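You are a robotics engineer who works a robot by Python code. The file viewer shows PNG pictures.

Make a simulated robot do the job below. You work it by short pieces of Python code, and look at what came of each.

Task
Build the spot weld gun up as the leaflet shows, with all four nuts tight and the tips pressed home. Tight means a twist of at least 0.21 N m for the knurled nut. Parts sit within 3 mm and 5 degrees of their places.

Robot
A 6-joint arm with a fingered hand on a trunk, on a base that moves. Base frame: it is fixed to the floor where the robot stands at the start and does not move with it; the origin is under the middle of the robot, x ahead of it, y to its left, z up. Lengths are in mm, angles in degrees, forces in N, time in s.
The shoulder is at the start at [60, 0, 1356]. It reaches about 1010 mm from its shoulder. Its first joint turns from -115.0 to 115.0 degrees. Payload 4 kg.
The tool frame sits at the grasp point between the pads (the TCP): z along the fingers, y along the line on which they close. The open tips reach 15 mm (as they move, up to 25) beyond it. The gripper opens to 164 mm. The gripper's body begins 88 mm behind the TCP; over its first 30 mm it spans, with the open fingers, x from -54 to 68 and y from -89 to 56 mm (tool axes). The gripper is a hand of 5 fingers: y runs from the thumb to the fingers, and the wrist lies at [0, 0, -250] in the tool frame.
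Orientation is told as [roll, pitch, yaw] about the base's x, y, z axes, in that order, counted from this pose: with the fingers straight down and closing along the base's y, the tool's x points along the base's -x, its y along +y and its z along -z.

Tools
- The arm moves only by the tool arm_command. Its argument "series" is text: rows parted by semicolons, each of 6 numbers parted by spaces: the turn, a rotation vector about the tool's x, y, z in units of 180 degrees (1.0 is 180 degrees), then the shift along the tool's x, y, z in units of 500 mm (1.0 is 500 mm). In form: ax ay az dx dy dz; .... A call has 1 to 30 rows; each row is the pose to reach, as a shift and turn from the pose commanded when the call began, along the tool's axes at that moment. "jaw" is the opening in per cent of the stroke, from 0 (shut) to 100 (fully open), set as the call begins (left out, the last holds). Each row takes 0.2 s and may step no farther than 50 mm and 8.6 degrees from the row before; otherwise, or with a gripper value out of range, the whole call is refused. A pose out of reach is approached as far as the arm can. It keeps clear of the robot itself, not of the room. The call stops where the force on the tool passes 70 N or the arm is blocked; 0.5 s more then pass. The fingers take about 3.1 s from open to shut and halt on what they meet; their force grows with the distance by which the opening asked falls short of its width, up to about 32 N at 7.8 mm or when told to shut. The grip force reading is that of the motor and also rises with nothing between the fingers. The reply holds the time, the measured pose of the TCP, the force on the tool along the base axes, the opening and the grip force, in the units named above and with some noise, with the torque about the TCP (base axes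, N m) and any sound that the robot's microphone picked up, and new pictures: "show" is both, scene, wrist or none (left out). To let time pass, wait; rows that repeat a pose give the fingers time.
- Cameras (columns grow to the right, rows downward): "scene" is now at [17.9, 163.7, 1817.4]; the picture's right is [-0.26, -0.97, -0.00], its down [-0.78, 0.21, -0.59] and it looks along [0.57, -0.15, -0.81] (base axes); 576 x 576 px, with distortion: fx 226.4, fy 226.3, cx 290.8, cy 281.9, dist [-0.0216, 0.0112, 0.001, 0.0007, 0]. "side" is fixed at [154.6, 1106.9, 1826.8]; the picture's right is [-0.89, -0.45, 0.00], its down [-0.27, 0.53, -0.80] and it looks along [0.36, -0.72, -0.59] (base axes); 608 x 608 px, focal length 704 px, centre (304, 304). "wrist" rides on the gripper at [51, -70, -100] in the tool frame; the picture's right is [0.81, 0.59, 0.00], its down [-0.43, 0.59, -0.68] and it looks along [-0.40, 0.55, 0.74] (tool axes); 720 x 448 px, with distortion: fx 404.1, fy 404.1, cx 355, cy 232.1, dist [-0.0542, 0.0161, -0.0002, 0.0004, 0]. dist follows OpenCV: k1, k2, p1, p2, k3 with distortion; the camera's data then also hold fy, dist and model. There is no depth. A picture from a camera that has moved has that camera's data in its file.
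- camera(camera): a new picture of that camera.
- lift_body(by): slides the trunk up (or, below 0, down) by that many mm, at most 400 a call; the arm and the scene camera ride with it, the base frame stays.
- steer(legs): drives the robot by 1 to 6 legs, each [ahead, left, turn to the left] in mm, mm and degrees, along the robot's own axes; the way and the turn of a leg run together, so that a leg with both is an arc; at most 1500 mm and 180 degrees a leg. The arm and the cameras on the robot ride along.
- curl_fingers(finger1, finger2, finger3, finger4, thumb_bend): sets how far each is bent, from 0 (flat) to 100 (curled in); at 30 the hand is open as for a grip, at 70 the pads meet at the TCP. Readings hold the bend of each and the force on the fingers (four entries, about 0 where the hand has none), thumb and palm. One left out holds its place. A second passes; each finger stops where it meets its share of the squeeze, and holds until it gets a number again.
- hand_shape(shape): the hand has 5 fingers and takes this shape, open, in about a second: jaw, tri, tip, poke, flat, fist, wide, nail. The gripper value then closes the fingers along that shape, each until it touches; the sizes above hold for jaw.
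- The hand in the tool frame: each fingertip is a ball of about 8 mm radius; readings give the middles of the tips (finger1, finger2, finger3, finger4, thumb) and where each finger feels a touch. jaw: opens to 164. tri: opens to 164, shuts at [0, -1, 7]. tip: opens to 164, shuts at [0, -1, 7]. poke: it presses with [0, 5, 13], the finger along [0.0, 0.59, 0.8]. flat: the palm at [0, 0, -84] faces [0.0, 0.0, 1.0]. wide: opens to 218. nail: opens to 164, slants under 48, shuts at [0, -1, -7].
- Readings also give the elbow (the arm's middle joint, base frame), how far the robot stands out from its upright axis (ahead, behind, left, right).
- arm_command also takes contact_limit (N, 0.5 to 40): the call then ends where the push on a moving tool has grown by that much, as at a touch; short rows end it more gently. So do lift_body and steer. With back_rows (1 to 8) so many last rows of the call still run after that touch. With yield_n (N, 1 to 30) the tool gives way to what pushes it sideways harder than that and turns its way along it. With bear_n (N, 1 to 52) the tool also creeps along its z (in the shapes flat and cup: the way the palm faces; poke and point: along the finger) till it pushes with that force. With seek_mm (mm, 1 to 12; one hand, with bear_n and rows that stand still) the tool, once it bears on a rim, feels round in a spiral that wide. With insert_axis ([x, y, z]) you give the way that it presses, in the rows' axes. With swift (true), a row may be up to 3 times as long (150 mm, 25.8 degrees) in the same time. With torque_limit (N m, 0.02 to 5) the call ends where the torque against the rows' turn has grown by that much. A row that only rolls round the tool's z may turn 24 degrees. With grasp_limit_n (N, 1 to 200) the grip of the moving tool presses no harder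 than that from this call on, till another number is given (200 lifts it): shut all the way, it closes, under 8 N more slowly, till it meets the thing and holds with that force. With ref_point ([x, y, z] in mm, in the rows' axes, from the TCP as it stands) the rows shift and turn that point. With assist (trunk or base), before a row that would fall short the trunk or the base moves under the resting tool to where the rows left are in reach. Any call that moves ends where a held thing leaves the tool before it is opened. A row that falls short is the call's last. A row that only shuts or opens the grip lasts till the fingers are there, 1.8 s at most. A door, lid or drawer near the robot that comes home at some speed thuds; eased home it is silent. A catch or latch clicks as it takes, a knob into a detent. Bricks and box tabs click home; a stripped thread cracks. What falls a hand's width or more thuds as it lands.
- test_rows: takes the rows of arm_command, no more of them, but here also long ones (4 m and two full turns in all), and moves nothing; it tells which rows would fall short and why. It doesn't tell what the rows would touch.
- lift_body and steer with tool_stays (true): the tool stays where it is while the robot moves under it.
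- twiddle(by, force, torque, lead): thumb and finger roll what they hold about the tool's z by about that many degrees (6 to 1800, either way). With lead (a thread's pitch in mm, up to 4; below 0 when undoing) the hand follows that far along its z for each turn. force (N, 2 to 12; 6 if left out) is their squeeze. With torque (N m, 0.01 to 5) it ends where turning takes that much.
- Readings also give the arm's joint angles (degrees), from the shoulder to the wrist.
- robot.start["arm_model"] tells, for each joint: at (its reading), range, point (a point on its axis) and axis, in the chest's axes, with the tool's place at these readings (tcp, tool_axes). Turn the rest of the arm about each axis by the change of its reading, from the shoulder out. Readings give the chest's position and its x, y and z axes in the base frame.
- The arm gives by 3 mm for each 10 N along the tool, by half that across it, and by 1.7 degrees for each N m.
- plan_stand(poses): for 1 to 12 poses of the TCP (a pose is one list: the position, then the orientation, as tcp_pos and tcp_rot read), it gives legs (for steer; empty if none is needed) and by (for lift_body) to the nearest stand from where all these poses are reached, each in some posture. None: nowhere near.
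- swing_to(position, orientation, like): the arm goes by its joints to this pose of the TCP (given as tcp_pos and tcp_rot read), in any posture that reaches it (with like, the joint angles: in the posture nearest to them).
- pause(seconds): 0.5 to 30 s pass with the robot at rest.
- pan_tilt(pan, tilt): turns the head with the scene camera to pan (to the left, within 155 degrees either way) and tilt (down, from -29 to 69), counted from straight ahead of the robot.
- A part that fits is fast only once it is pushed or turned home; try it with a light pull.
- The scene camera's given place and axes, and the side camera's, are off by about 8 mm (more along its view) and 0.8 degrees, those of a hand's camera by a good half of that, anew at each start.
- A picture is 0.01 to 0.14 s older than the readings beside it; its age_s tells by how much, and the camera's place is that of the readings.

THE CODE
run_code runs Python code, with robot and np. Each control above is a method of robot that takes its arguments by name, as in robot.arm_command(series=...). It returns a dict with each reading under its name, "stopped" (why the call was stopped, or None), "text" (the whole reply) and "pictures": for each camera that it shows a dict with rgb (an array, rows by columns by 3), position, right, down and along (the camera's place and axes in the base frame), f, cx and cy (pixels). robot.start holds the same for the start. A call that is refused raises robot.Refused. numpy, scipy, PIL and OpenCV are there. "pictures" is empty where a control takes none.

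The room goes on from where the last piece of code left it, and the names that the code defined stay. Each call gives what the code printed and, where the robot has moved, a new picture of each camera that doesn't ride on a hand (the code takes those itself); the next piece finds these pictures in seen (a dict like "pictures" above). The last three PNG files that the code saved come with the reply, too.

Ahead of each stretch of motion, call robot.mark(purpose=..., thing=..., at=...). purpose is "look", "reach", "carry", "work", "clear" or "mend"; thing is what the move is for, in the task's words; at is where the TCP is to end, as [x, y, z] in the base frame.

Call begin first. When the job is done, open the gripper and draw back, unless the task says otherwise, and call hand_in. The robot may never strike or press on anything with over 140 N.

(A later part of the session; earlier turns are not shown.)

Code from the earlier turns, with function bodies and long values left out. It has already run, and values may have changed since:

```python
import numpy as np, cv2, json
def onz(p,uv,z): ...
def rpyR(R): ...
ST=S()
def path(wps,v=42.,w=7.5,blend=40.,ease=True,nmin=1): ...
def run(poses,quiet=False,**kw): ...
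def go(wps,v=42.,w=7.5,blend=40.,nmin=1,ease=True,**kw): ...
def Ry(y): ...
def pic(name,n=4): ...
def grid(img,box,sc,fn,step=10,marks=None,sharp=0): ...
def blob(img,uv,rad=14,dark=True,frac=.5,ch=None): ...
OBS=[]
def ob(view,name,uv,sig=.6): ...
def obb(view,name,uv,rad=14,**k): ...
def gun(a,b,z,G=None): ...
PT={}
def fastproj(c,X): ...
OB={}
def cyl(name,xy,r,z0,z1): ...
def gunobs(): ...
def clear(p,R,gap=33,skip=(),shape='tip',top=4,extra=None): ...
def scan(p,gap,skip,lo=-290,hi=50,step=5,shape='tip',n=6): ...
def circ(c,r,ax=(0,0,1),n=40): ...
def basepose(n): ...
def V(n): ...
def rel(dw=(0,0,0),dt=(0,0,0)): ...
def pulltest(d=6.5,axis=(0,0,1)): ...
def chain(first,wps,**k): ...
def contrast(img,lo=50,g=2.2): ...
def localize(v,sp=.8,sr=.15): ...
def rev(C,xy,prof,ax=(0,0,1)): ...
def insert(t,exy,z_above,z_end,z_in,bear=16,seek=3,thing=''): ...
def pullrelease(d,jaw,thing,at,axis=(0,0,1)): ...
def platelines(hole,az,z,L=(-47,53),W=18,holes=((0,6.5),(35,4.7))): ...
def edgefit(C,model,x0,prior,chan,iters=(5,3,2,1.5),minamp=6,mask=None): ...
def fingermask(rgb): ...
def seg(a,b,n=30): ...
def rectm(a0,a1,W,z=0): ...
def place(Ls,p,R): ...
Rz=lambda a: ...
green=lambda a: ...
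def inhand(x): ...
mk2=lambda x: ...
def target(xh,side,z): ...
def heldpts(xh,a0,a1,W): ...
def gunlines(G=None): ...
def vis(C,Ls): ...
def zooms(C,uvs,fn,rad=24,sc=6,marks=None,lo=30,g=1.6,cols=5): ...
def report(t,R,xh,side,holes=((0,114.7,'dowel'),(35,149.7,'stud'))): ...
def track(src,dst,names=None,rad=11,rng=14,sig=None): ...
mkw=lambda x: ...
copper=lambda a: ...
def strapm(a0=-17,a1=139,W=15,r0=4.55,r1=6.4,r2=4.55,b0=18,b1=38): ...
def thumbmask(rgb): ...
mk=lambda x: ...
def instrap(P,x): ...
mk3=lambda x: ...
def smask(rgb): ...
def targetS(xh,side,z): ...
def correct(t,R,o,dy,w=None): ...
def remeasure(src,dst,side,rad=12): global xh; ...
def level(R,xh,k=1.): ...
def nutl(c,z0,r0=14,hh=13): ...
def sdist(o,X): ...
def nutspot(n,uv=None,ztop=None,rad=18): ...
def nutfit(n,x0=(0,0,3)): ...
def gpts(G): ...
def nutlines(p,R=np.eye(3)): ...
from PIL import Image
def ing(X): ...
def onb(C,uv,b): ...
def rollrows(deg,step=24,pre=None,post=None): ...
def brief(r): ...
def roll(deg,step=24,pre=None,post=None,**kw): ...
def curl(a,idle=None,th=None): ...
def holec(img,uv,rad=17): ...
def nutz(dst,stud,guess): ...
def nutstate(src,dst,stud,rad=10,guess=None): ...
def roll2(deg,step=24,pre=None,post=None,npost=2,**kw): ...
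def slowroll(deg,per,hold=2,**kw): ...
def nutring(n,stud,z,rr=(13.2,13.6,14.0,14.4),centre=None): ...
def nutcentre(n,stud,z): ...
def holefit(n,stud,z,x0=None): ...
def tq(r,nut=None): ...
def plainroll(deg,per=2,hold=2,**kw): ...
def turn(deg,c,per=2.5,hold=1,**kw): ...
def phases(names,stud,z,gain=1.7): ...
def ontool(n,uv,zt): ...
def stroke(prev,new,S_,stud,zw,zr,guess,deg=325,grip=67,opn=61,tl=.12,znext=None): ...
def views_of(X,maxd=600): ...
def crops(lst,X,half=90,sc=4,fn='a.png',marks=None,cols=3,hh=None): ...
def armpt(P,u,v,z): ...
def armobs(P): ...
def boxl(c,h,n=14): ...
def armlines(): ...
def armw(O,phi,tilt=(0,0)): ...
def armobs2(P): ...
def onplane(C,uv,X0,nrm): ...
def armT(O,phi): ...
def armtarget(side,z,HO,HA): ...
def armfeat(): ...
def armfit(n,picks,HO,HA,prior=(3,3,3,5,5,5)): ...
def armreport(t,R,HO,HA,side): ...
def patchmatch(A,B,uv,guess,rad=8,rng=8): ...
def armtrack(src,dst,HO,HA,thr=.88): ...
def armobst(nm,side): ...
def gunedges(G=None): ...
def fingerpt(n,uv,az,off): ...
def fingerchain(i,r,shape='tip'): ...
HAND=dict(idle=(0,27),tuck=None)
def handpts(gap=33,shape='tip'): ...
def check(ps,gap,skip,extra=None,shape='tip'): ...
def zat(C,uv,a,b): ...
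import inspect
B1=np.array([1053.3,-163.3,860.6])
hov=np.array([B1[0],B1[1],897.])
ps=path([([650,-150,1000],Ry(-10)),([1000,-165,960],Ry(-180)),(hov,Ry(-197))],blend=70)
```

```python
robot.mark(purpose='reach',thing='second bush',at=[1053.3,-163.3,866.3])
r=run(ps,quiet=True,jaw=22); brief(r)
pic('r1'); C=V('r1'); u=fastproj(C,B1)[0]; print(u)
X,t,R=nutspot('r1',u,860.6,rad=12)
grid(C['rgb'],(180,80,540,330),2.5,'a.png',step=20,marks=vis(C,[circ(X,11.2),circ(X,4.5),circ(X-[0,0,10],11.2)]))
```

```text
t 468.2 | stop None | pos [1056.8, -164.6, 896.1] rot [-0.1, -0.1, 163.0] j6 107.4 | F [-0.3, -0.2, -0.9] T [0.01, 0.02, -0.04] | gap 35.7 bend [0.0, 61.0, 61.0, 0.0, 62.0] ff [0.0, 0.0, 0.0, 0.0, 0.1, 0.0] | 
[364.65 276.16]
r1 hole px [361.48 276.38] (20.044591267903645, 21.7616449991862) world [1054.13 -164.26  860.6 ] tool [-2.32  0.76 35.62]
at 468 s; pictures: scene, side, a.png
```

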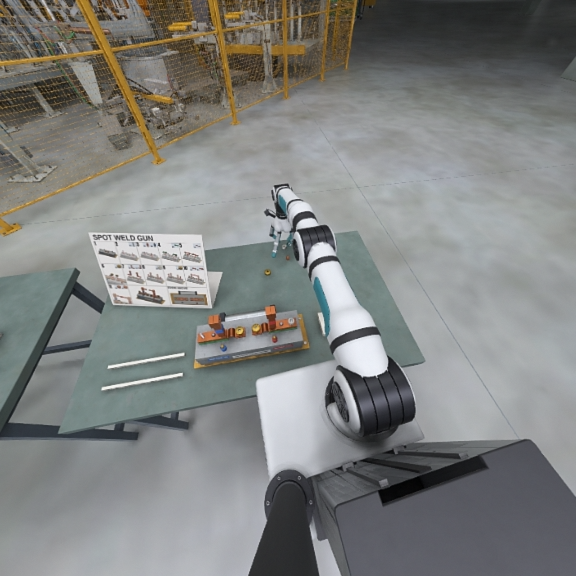

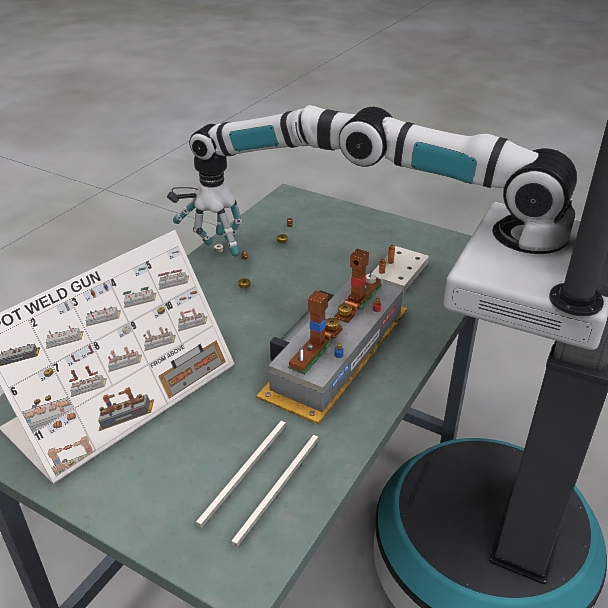

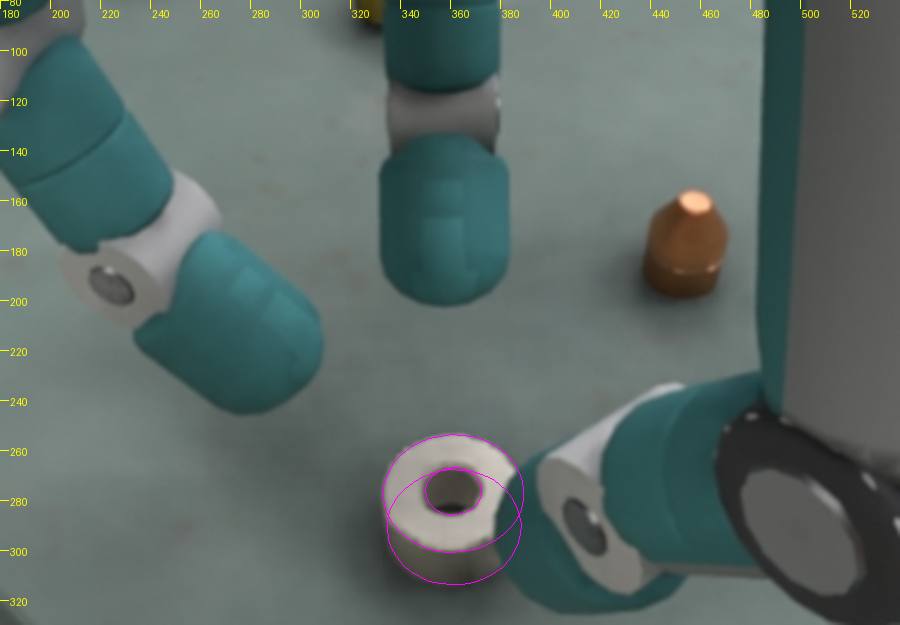

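```python
d=X-t
p1=rel(dw=(d[0],d[1],-20)); p2=rel(dw=(d[0],d[1],d[2]+5.8))
r=go([(p1,ST.R),(p2,ST.R)],v=10,blend=8,contact_limit=5,quiet=True); brief(r)
pic('r2'); C=V('r2'); X2,t,R=nutspot('r2',fastproj(C,X)[0],860.6,rad=13)
grid(C['rgb'],(230,130,500,330),3,'a.png',step=20,marks=vis(C,[circ(X2,11.2),circ(X2,4.5),circ(X2-[0,0,10],11.2)]))
```

```text
t 469.9 | stop None | pos [1052.3, -166.0, 867.6] rot [-0.1, 0.1, 163.2] j6 107.4 | F [0.0, -1.1, 0.6] T [-0.01, 0.04, -0.03] | gap 35.7 bend [0.0, 61.0, 61.0, 0.0, 62.0] ff [0.0, 0.0, 0.0, 0.0, 0.1, 0.0] | 
r2 hole px [356.26 237.18] (21.189496358235676, 25.09752909342448) world [1053.38 -164.13  860.6 ] tool [ 1.22 -1.66  6.28]
at 470 s; pictures: scene, side, a.png
```

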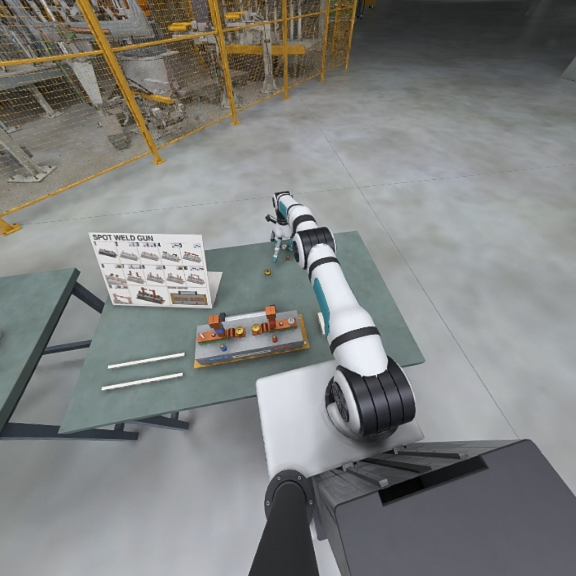

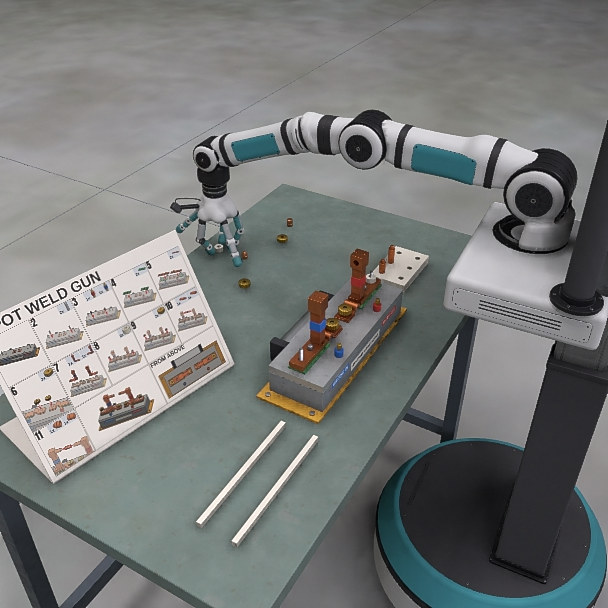

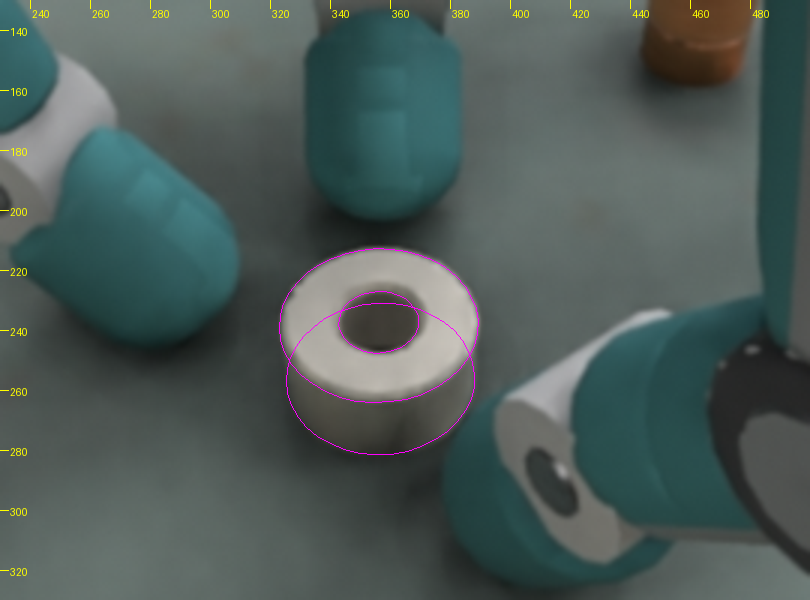

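```python
p=rel(dt=(1.1,-1.3,0.8))
r=run([(p,ST.R)]*4,jaw=0,grasp_limit_n=6,quiet=True); brief(r); print(r['gripper_force'],r['fingertips'])
pic('r3'); C=V('r3'); X3,t,R=nutspot('r3',fastproj(C,X2)[0],860.6,rad=13)
grid(C['rgb'],(230,130,500,330),3,'a.png',step=20,marks=vis(C,[circ(X3,11.2),circ(X3,4.5),circ(X3-[0,0,10],11.2)]))
```

```text
t 471.9 | stop None | pos [1053.6, -162.6, 864.1] rot [-0.1, 0.1, 163.2] j6 107.6 | F [-0.21, -0.04, 1.5] T [0.0, -0.02, 0.04] | gap 17.2 bend [19.0, 65.0, 65.0, 19.0, 66.0] ff [0.1, 4.8, 3.0, 0.1, 5.3, 0.1] | 
6.3 [[98.4, -32.2, -0.1], [10.2, 13.5, 7.1], [-9.8, 14.3, 5.5], [-98.1, -31.9, 0.7], [-0.2, -15.4, 5.4]]
r3 hole px [354.64 228.6 ] (20.513141632080078, 26.5680414835612) world [1054.19 -163.53  860.6 ] tool [0.32 0.46 4.44]
at 472 s; pictures: scene, side, a.png
```

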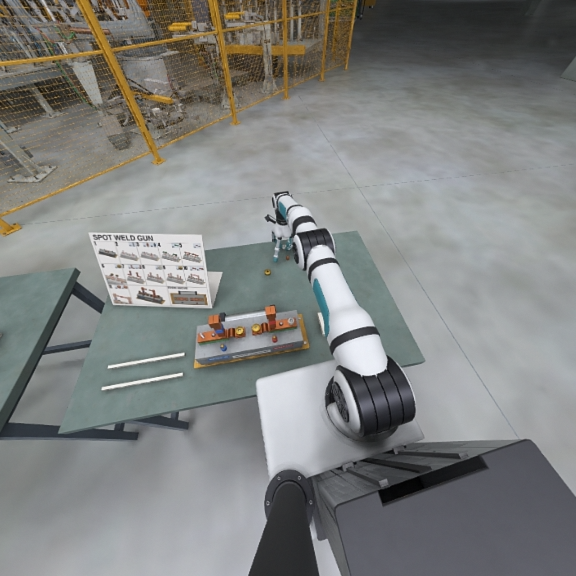

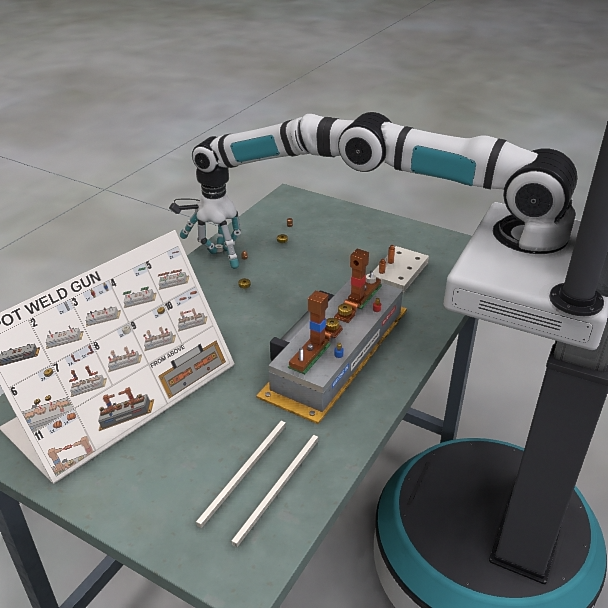

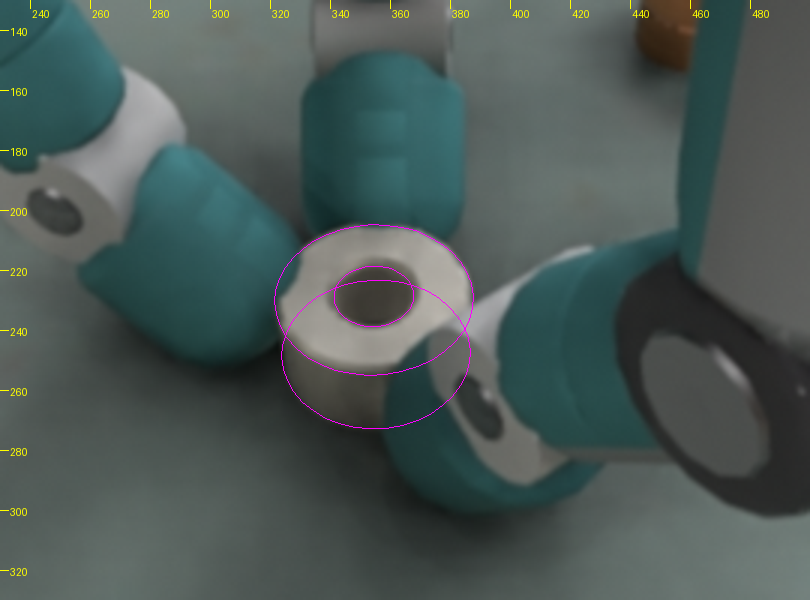

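```python
SL=PT['studL'].copy(); SR=PT['studR'].copy()
Rl=Ry(-183.3); outL=gun(1,0,0)-gun(0,0,0)
pre=np.r_[SL[:2],987.]
lift=path([(rel(dw=(0,0,12)),ST.R)],v=6,ease=False)
ps=chain(lift,[(rel(dw=(-20,0,90)),ST.R),([740,60,1100],Ry(-186)),(np.r_[SL[:2],1095]+outL*26,Rl),(np.r_[SL[:2],1005]+outL*20,Rl),(pre,Rl)],blend=50,v=40)
held=np.array([[0,0,9,12.]])
print(check(ps[3:],18,('table','bush1','studL'),extra=held))
print(OB['leaflet'])
```

```text
20 rows [(7.5, 'aLhead', 'f3', 19), (12.2, 'aLpost', 'f3', 19), (24.9, 'dowL', 'f2', 19), (25.5, 'aLfoot', 'held', 19), (32.7, 'tip1', 'f3', 0)] | ik True min [-52.  15.   0.  44.   0.  43. 108.] max [ -1.  68.   0. 111.   0.  68. 145.]
(7.5, True)
('b', array([920., 376., 982.]), array([215., 155.,   3.]), array([[ 0.27,  0.47,  0.84],
       [ 0.96, -0.14, -0.24],
       [ 0.  ,  0.87, -0.49]]))
at 472 s; pictures: none, as the robot has not moved
```

```python
ps=chain(lift,[(rel(dw=(-20,0,90)),ST.R),([740,60,1100],Ry(-186)),(np.r_[SL[:2],1095]+outL*26,Rl),(np.r_[SL[:2],1005]+outL*18,Rl)],blend=50,v=40)
ps=chain(ps,[(np.r_[SL[:2],992]+outL*4,Rl),(pre,Rl)],v=9,blend=8,ease=False)
c,ok=check(ps[3:],18,('table','bush1','studL'),extra=held); assert c>5 and ok
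OB.pop('bush1')
robot.mark(purpose='carry',thing='second bush',at=[623,208.8,962])
r=run(ps,quiet=True); brief(r)
pic('r4'); C=V('r4')
marks=vis(C,[np.array([PT[k],PT[k]+[0,0,.01]]) for k in ['fitBluetop','topBL','topFL','boltBL','boltFL','plBL','plFL','dowLtop','nutLtop']]+[circ(SL,4)])
grid(C['rgb'],(0,0,720,448),2,'a.png',step=40,marks=[fastproj(C,PT[k]) for k in ['fitBluetop','topBL','topFL','boltBL','boltFL','plBL','plFL','dowLtop','nutLtop']]+vis(C,[circ(SL,4)]))
for k in ['fitBluetop','topBL','topFL','boltBL','boltFL','plBL','plFL','dowLtop','nutLtop']: print(k,fastproj(C,PT[k]))
```

```text
22 rows [(7.5, 'aLhead', 'f3', 21), (12.2, 'aLpost', 'f3', 21), (24.9, 'dowL', 'f2', 21), (25.5, 'aLfoot', 'held', 21), (32.7, 'tip1', 'f3', 0)] | ik True min [-52.  15.   0.  45.   0.  43. 108.] max [ -1.  68.   0. 111.   0.  68. 145.]
t 477.3 | stop None | pos [622.5, 208.5, 986.5] rot [0.0, 0.0, 176.8] j6 143.2 | F [-0.3, -0.5, 0.0] T [-0.02, 0.03, -0.02] | gap 18.5 bend [25.0, 66.0, 66.0, 27.0, 66.0] ff [0.0, 3.2, 3.1, 0.0, 4.7, 0.1] | 
fitBluetop [[358.59 152.2 ]]
topBL [[281.52 457.05]]
topFL [[506.46 287.35]]
boltBL [[326.06 506.64]]
boltFL [[478.01 378.56]]
plBL [[304.33 564.81]]
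plFL [[515.28 377.65]]
dowLtop [[311.63 229.75]]
nutLtop [[233.23 138.9 ]]
at 477 s; pictures: scene, side, a.png
```

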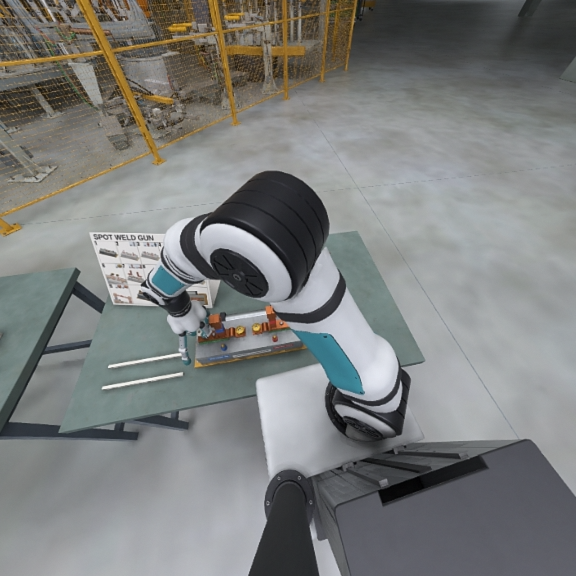

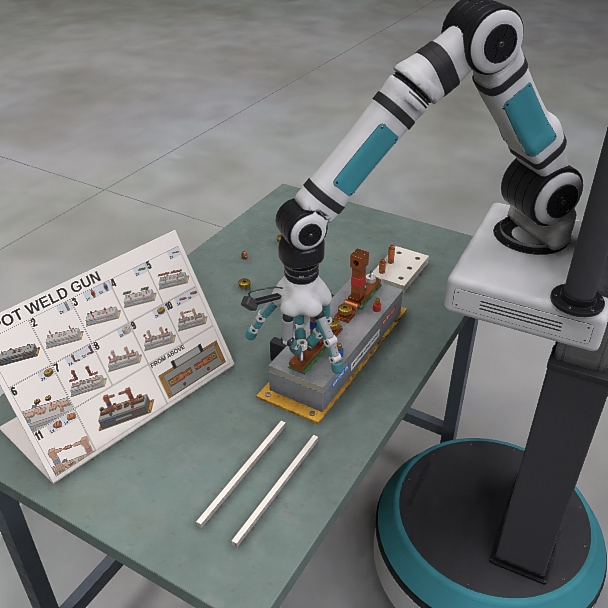

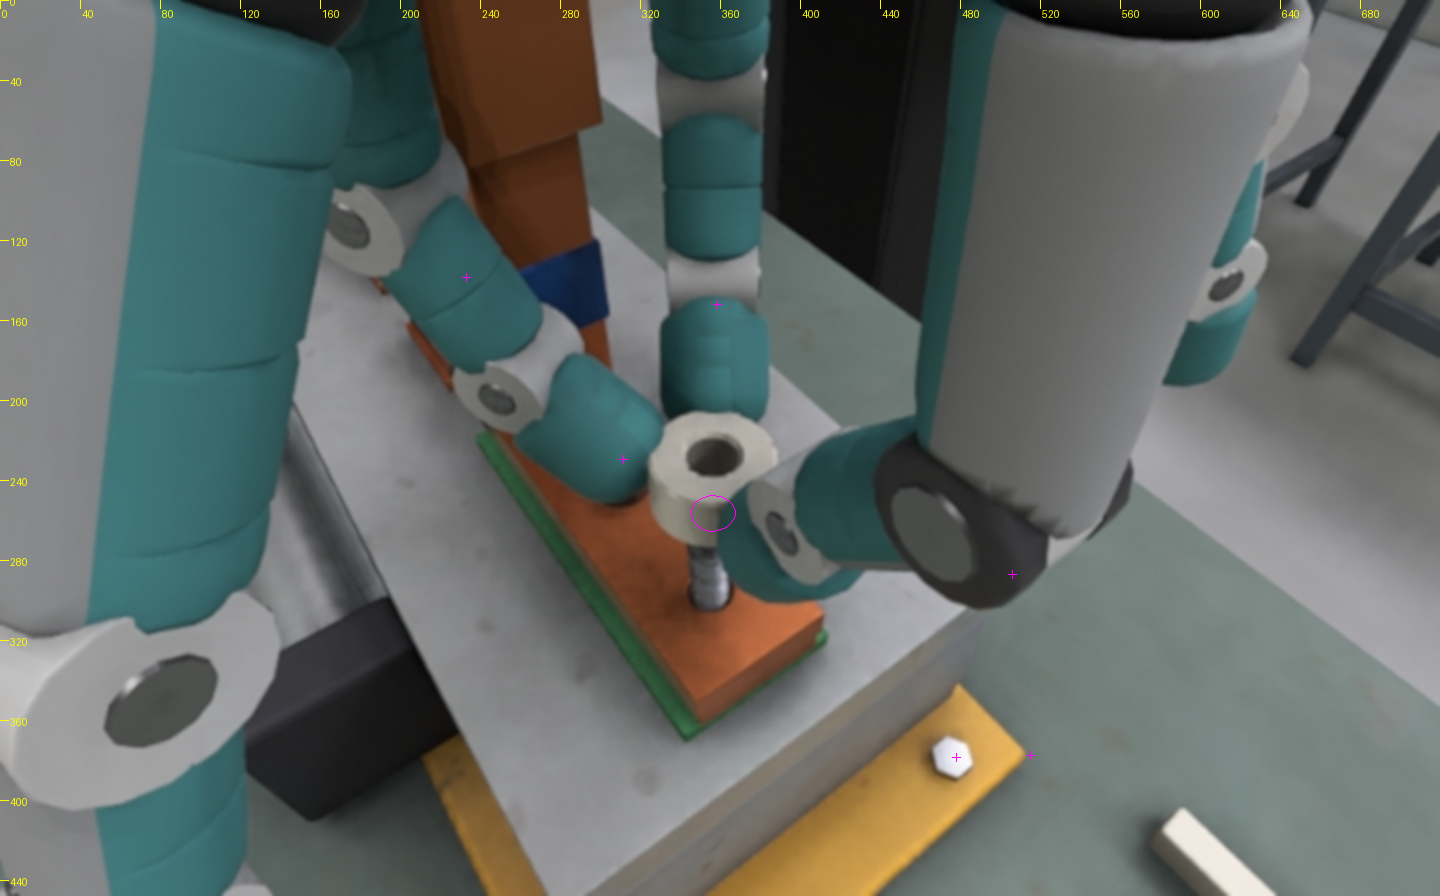

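```python
obb('r4','boltFL',(476,378.5),rad=16,dark=False,ch=(0,0,1))
ob('r4','plFL',(513.2,377.5),.8)
t,R=localize('r4'); C=V('r4')
c,s=blob(C['rgb'],(357,228),rad=18); print(c,s); H=ontool('r4',c,4.4); print('bush top in tool',H)
Hw=t+R@H
grid(C['rgb'],(290,180,430,330),6,'a.png',step=10,marks=vis(C,[circ(Hw,11.2),circ(Hw,4.5),circ(Hw-[0,0,10],11.2),circ(np.r_[SL[:2],941.5],4),circ(np.r_[SL[:2],955],4)]))
grid(C['rgb'],(290,180,430,330),6,'b.png',step=10)
print(Hw-SL)
```

```text
r4 boltFL [476.63 378.43] [17.3 19.9] [ 0.63 -0.07]
r4 corr [-0.35  0.48  0.2   0.05  0.04 -0.01] res {'boltFL': [-0.0, -0.0], 'plFL': [0.6, 0.0]}
  pose [622.1  208.85 986.26] [ -0.13  -0.01 176.84]
[357.29 228.83] (19.399342854817707, 27.62164560953776)
bush top in tool [-0.32 -0.18  4.4 ]
[-1.19  0.3  14.87]
at 477 s; pictures: a.png, b.png
```

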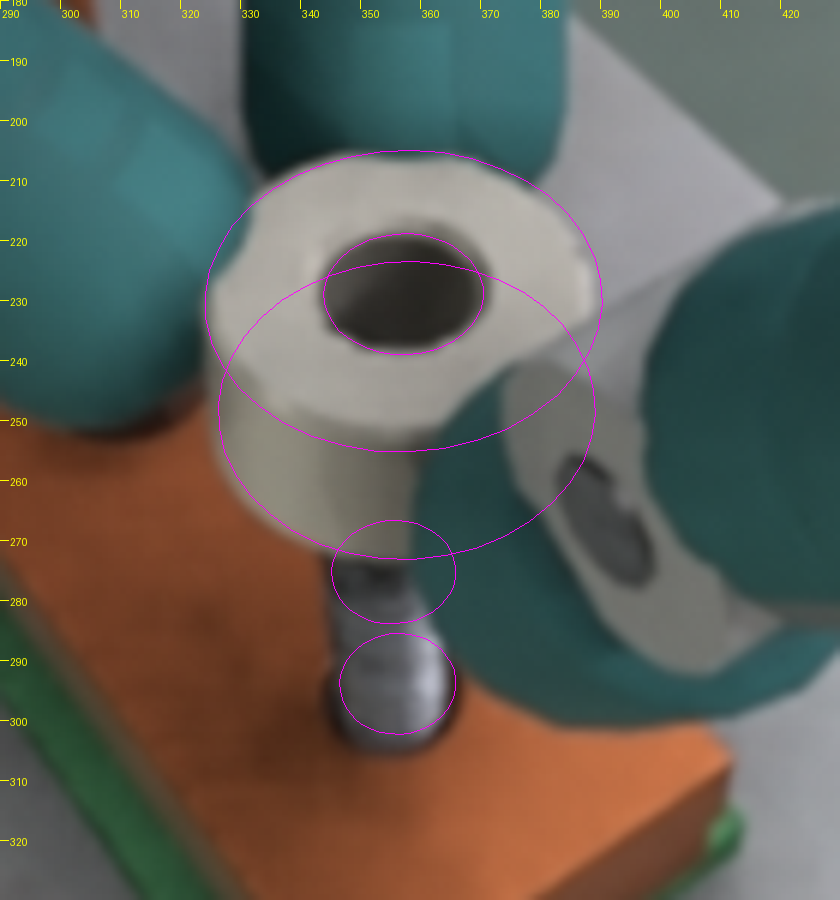

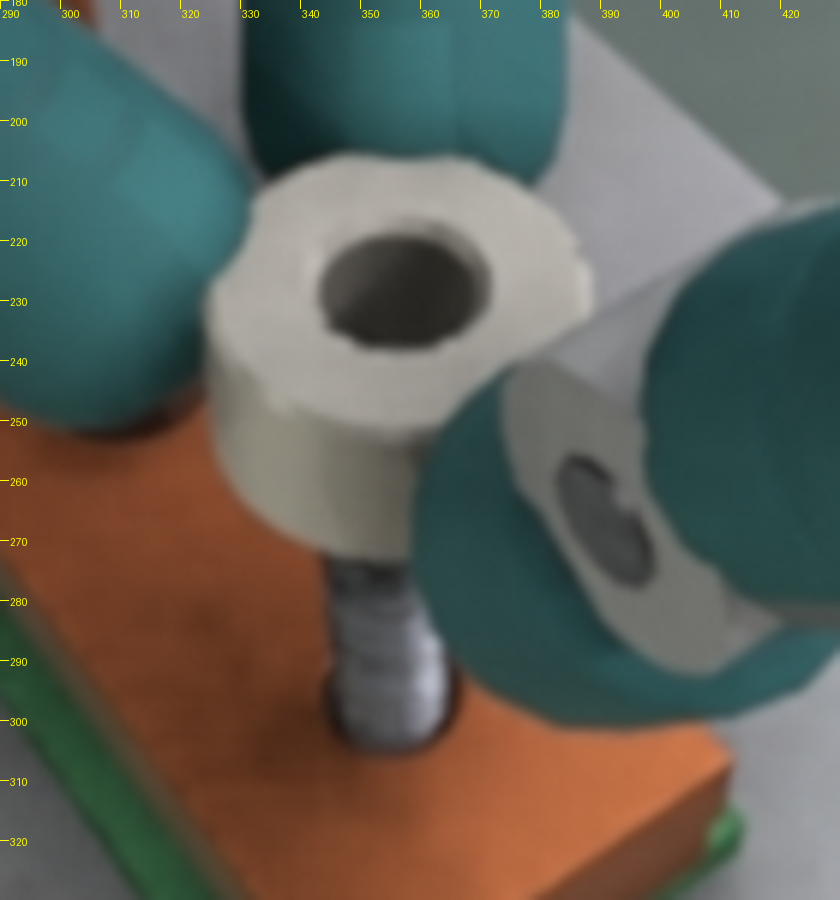

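```python
dz=961.5-t[2]
p1=rel(dw=(1.5,-.5,-2.5)); p2=rel(dw=(1.5,-.5,-10)); p3=rel(dw=(1.3,-.4,dz))
ps=chain(path([(p1,ST.R)],v=2.5,ease=False),[(p2,ST.R)],v=1.6,ease=False); ps=chain(ps,[(p3,ST.R)],v=3.5,ease=False)
r=run(ps,contact_limit=2.2,quiet=True); brief(r)
pic('r5'); track('r4','r5'); t,R=localize('r5'); C=V('r5')
grid(C['rgb'],(200,100,560,400),3,'a.png',step=20,marks=vis(C,[circ(SL,3.5)]))
```

```text
t 479.7 | stop stopped in row 9: the force on the tool changed by as much as was asked; the commanded pose now lies on the row's line, as far along as the tool got | pos [624.5, 207.9, 975.6] rot [0.0, -0.1, 176.8] j6 142.9 | F [0.0, 1.1, 0.2] T [0.02, 0.02, -0.01] | gap 18.5 bend [25.0, 66.0, 66.0, 27.0, 66.0] ff [0.0, 2.4, 2.9, 0.0, 5.3, 0.0] | 
r5 corr [-0.73 -0.48  0.5  -0.01  0.07  0.03] res {'boltFL': [-0.1, -0.1], 'plFL': [0.6, -0.0]}
  pose [624.21 207.25 975.73] [ -0.02  -0.15 176.84]
at 480 s; pictures: scene, side, a.png
```

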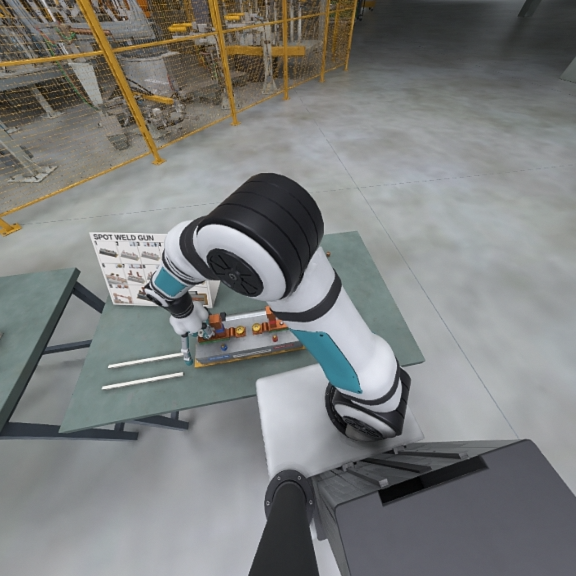

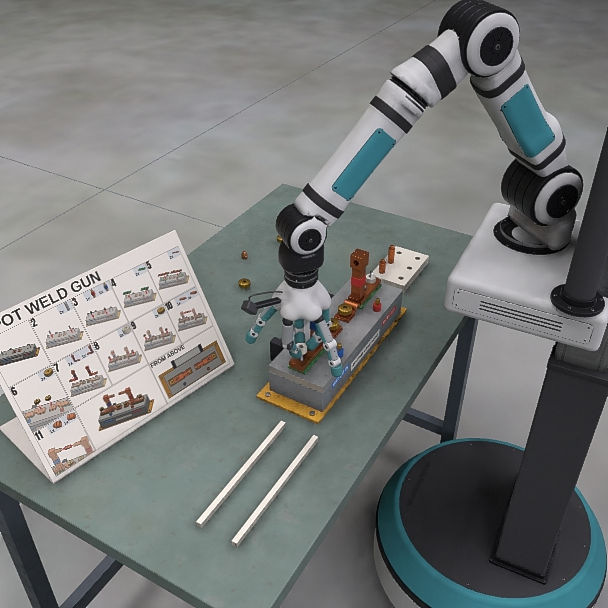

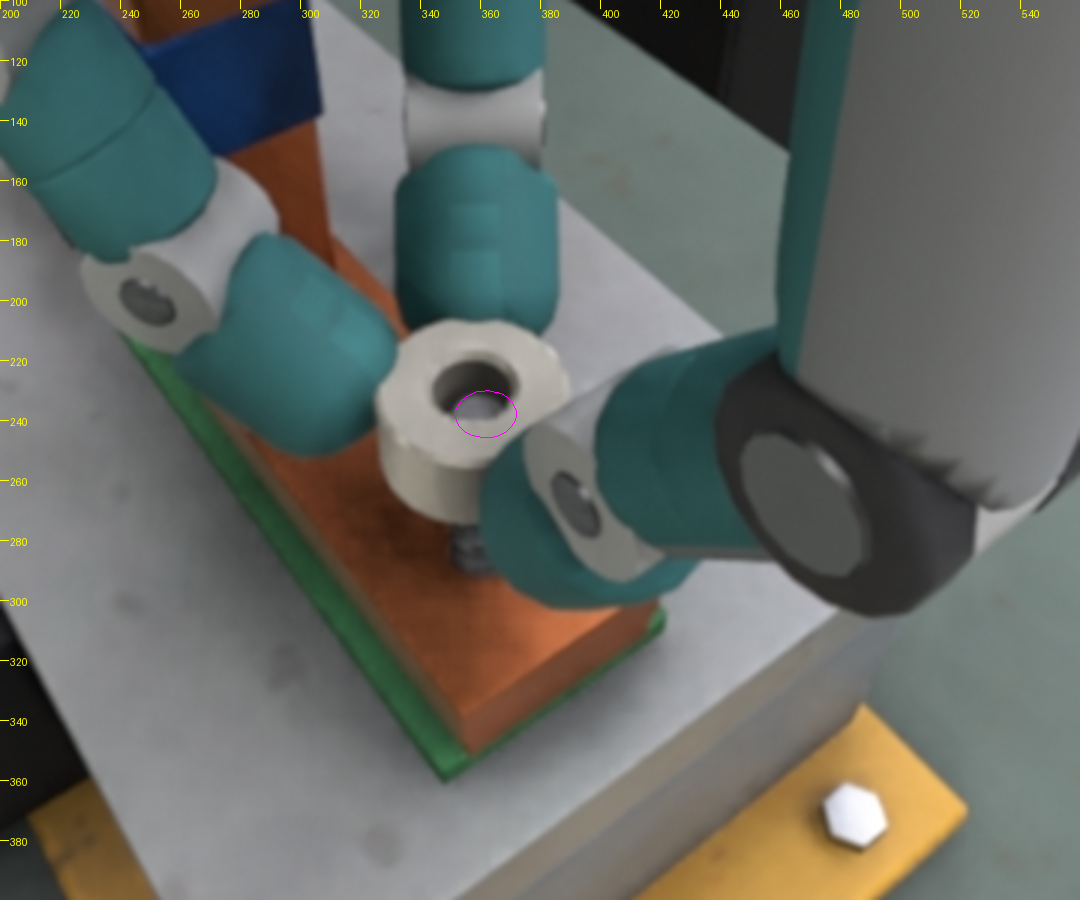

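```python
dz=961.5-t[2]
p1=rel(dw=(-.9,1.1,-2)); p3=rel(dw=(-.9,1.1,dz))
ps=chain(path([(p1,ST.R)],v=2.5,ease=False),[(p3,ST.R)],v=3,ease=False)
r=run(ps,contact_limit=3.0,quiet=True); brief(r)
pic('r6'); track('r5','r6'); t,R=localize('r6'); C=V('r6')
grid(C['rgb'],(200,100,560,400),3,'a.png',step=20,marks=vis(C,[circ(SL,3.5)]))
```

```text
t 481.2 | stop None | pos [622.1, 208.7, 961.9] rot [0.0, 0.0, 176.8] j6 143.0 | F [1.1, 2.4, 0.9] T [0.02, 0.0, 0.01] | gap 16.9 bend [25.0, 66.0, 66.0, 27.0, 66.0] ff [0.1, 3.0, 2.8, 0.0, 5.8, 0.0] | 
r6 corr [-0.21 -1.17  0.41 -0.04  0.03  0.03] res {'boltFL': [-0.2, -0.1], 'plFL': [1.1, -0.1]}
  pose [622.48 207.73 961.9 ] [ -0.02   0.01 176.89]
at 481 s; pictures: scene, side, a.png
```

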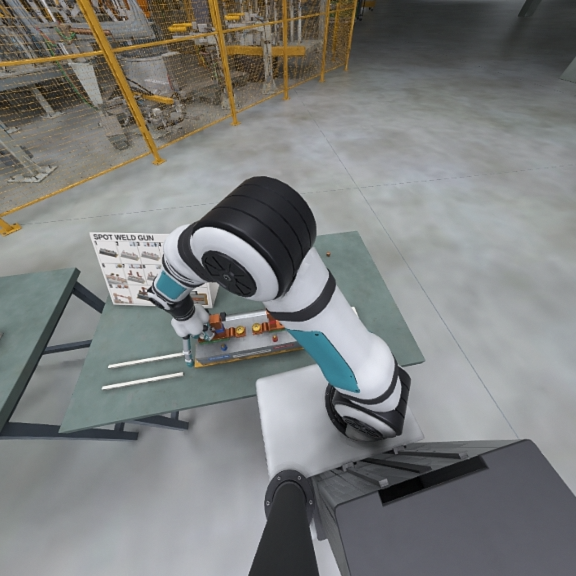

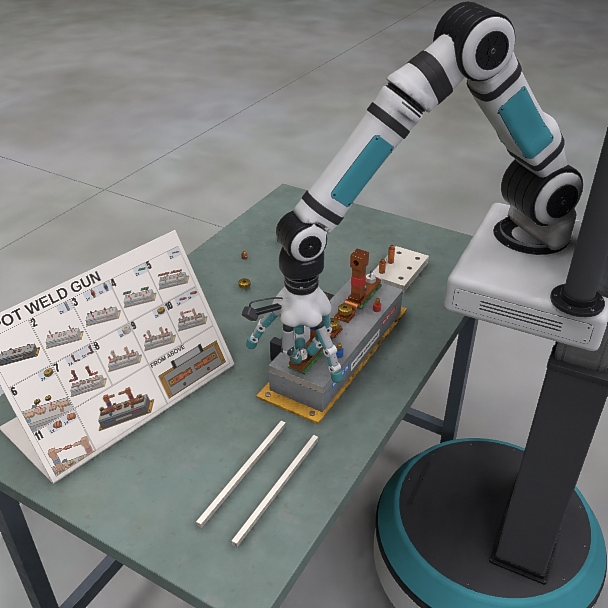

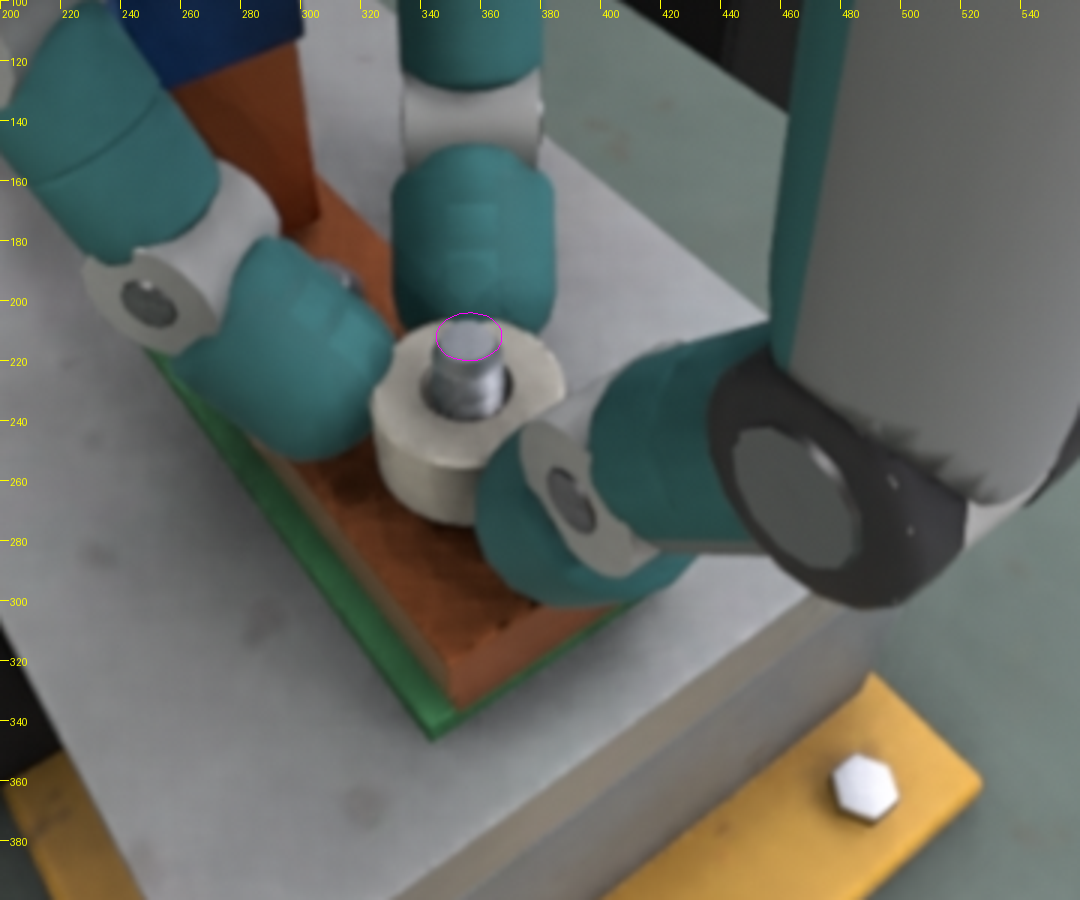

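```python
robot.mark(purpose='clear',thing='second bush',at=[624,229,992])
r=run([(rel(dw=(.3,.8,0)),ST.R)]*2,jaw=21,quiet=True); brief(r)
pic('r7')
r=go([(rel(dw=(0,3,22)),ST.R),(rel(dw=outL*20+[0,0,30]),ST.R)],v=16,blend=12,quiet=True); brief(r)
pic('r8'); track('r6','r7');localize('r7');track('r4','r8'); t,R=localize('r8')
crops(['r7','r8'],np.r_[SL[:2],950],half=80,sc=4,cols=2,marks=[circ(np.r_[SL[:2],951.5],11.2)])
```

```text
t 483.1 | stop None | pos [622.2, 207.9, 961.7] rot [0.0, 0.0, 176.8] j6 143.1 | F [0.6, 0.9, 0.3] T [0.02, 0.01, -0.04] | gap 34.7 bend [8.0, 62.0, 62.0, 0.0, 61.0] ff [0.1, 0.0, 0.1, 0.1, 0.0, 0.0] | 
t 485.1 | stop None | pos [625.3, 226.7, 990.9] rot [0.0, 0.0, 176.8] j6 144.3 | F [0.5, -0.5, -0.3] T [-0.01, -0.02, 0.01] | gap 34.7 bend [0.0, 62.0, 62.0, 0.0, 61.0] ff [0.0, 0.1, 0.1, 0.1, 0.0, 0.1] | 
r7 corr [ 0.77 -0.21 -0.19 -0.01 -0.04 -0.02] res {'boltFL': [-0.2, 0.0], 'plFL': [0.8, -0.0]}
  pose [623.22 208.3  961.4 ] [ -0.08   0.04 176.79]
r8 corr [-0.34 -0.21  0.28 -0.01  0.04  0.01] res {'boltFL': [-0.1, -0.0], 'plFL': [0.6, -0.0]}
  pose [624.52 226.33 991.33] [ -0.05  -0.02 176.85]
at 485 s; pictures: scene, side, a.png
```

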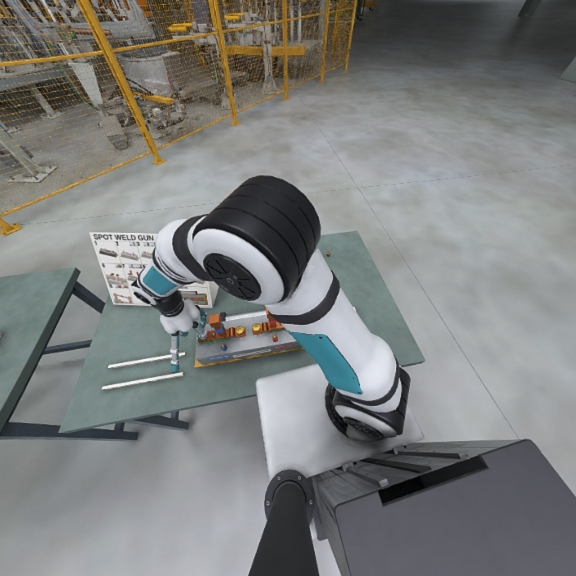

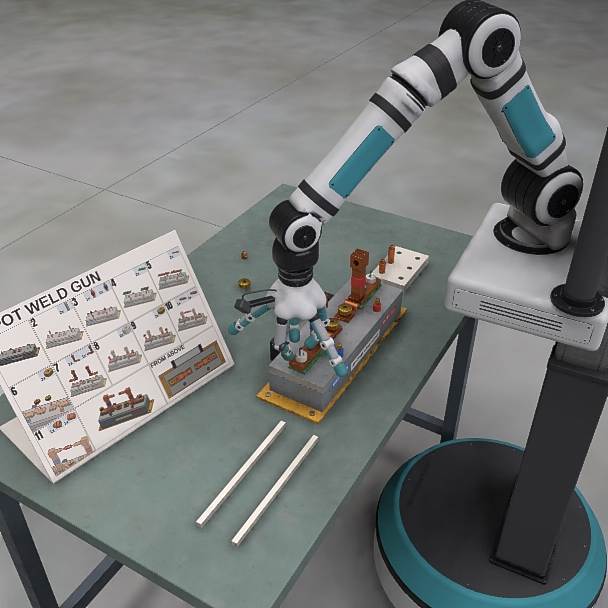

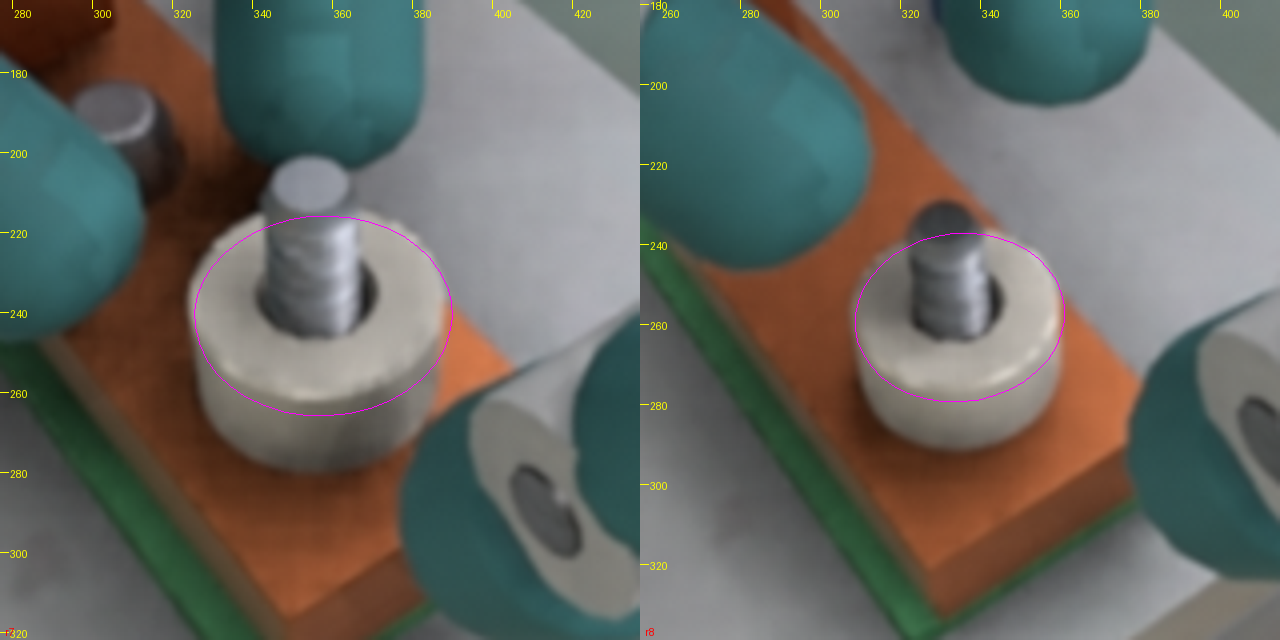

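```python
print(ST.p,rpyR(ST.R),ST.r['t'])
cyl('bushL',SL[:2],11.2,941,952.5)
NC=np.array([911.4,-55.1,864.6]); ND=np.array([927.9,-274.4,864.6])
scan([911.4,-55.1,868.8],41,('table','nutC'),lo=-240,hi=-120)
for z in (990,979,968):
    print(z,[(y,clear(np.r_[SL[:2],z],Ry(-183.3+y),27,('studL','bushL'),top=1)[0]) for y in (-12,-8,-4,0,4,8,12)])
hov=np.r_[NC[:2],900.]
ps=path([(np.r_[SL[:2],1095]+outL*30,ST.R),([740,70,1100],Ry(-180)),(np.r_[NC[:2],960]+[-15,10,0],Ry(-176)),(hov,Ry(-176))],blend=50,v=42)
print(check(ps,41,('table',)))
```

```text
[625.05 229.77 991.37] [  0.   -0.1 176.8] 485.1
    -150 [(72.4, 'tip1', 'f2'), (81.6, 'aircyl', 'f4')]
    -210 [(66.6, 'tip1', 'f2'), (108.7, 'aircyl', 'f4')]
990 [(-12, (-2.9, 'aLhead', 'f2')), (-8, (0.7, 'aLhead', 'f2')), (-4, (4.2, 'aLhead', 'f2')), (0, (7.5, 'aLhead', 'f3')), (4, (4.1, 'aLhead', 'f3')), (8, (0.7, 'aLhead', 'f3')), (12, (-2.9, 'aLhead', 'f3'))]
979 [(-12, (-3.3, 'aLhead', 'f2')), (-8, (0.3, 'aLhead', 'f2')), (-4, (3.8, 'aLhead', 'f2')), (0, (7.3, 'aLhead', 'f3')), (4, (3.8, 'aLhead', 'f3')), (8, (0.2, 'aLhead', 'f3')), (12, (-3.3, 'aLhead', 'f3'))]
968 [(-12, (-3.4, 'aLhead', 'f2')), (-8, (0.0, 'aLhead', 'f2')), (-4, (3.5, 'aLhead', 'f2')), (0, (6.9, 'aLhead', 'f3')), (4, (3.5, 'aLhead', 'f3')), (8, (0.0, 'aLhead', 'f3')), (12, (-3.4, 'aLhead', 'f3'))]
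16 rows [(15.6, 'studL', 'f3', 0), (20.5, 'aLhead', 'f3', 0), (22.7, 'nutC', 'f2', 15), (27.8, 'aLpost', 'f3', 0), (27.9, 'bushL', 'f3', 0)] | ik True min [-51.  16.   0.  83.   0.  47.  97.] max [-11.  51.   0. 107.   0.  58. 145.]
(15.6, True)
at 485 s; pictures: none, as the robot has not moved
```

```python
robot.mark(purpose='reach',thing='third knurled nut',at=[911.4,-55.1,868.8])
r=run(ps,quiet=True,jaw=25); brief(r)
pic('s1'); C=V('s1'); u=fastproj(C,NC)[0]
c,s=holec(C['rgb'],u); c,s=holec(C['rgb'],c); X=onz(C,c,864.6); t,R=basepose('s1'); print(c,s,X,R.T@(X-t))
grid(C['rgb'],(230,160,500,350),3,'a.png',step=20,marks=vis(C,[circ(X,14.5),circ(X,4.3)]))
```

```text
t 488.9 | stop None | pos [911.4, -55.2, 898.0] rot [0.1, 0.2, -176.1] j6 97.0 | F [-0.5, 0.0, -0.4] T [0.01, 0.01, 0.02] | gap 41.2 bend [0.0, 60.0, 60.0, 0.0, 60.0] ff [0.1, 0.1, 0.0, 0.0, 0.0, 0.0] | 
[340.55 266.76] (14.9, 31.1) [914.34 -63.76 864.6 ] [ 2.38  8.55 33.89]
at 489 s; pictures: scene, side, a.png
```

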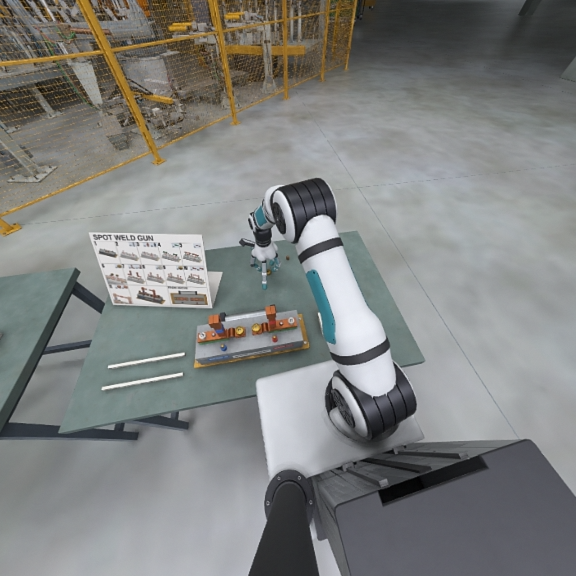

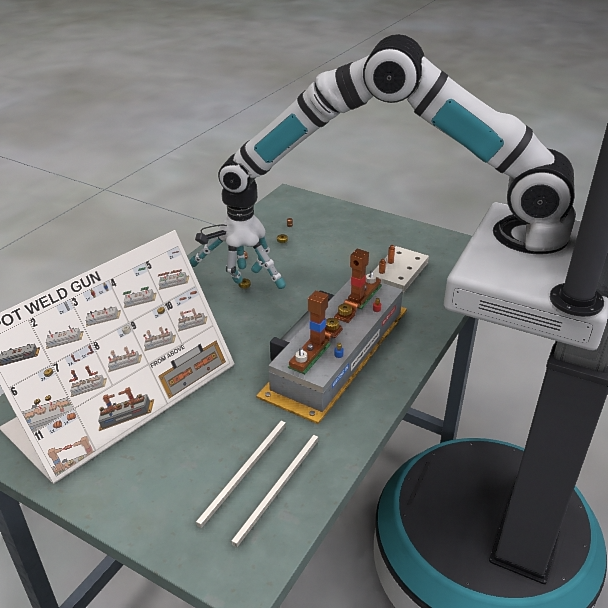

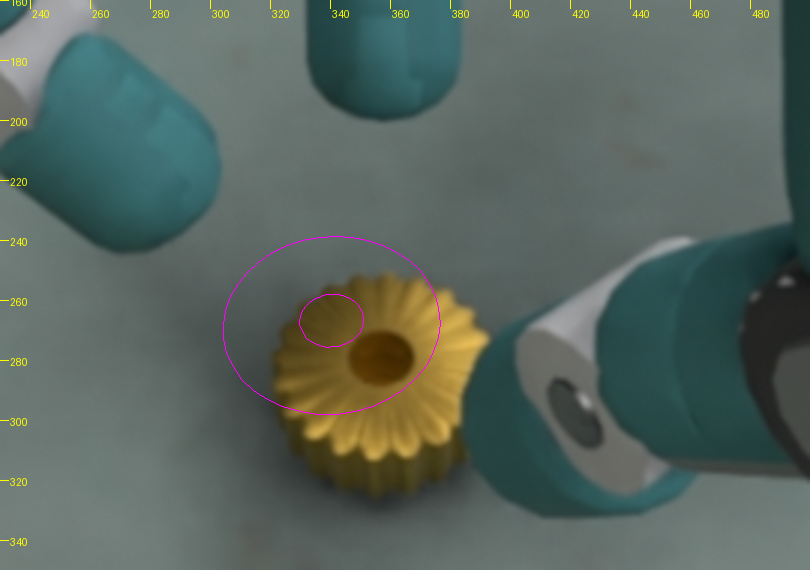

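```python
c,s=blob(C['rgb'],(357,279),rad=15,ch=(0,1,0)); X=onz(C,c,864.6); print(c,s,X,R.T@(X-t))
assert np.linalg.norm(c-[357,279])<2
d=X-t
p1=rel(dw=(d[0],d[1],-20)); p2=rel(dw=(d[0],d[1],d[2]+4.0))
r=go([(p1,ST.R),(p2,ST.R)],v=10,blend=8,contact_limit=5,quiet=True); brief(r)
pic('s2'); C=V('s2'); u=fastproj(C,X)[0]; c,s=blob(C['rgb'],u,rad=18,ch=(0,1,0)); X2=onz(C,c,864.6); t,R=basepose('s2'); print(c,s,X2,R.T@(X2-t))
grid(C['rgb'],(230,130,500,330),3,'a.png',step=20,marks=vis(C,[circ(X2,14.5),circ(X2,4.3)]))
```

```text
[356.98 279.31] (17.940378824869793, 21.5685297648112) [911.95 -55.08 864.6 ] [ 0.59 -0.28 33.87]
t 490.5 | stop None | pos [912.6, -55.5, 870.0] rot [0.1, 0.2, -176.1] j6 97.0 | F [0.7, -0.3, -0.8] T [-0.02, 0.03, 0.02] | gap 41.2 bend [0.0, 60.0, 60.0, 0.0, 60.0] ff [0.1, 0.1, 0.0, 0.0, 0.0, 0.0] | 
[357.41 236.21] (18.858381907145183, 24.574490865071613) [913.42 -53.82 864.6 ] [ 0.79 -1.74  6.  ]
at 490 s; pictures: scene, side, a.png
```

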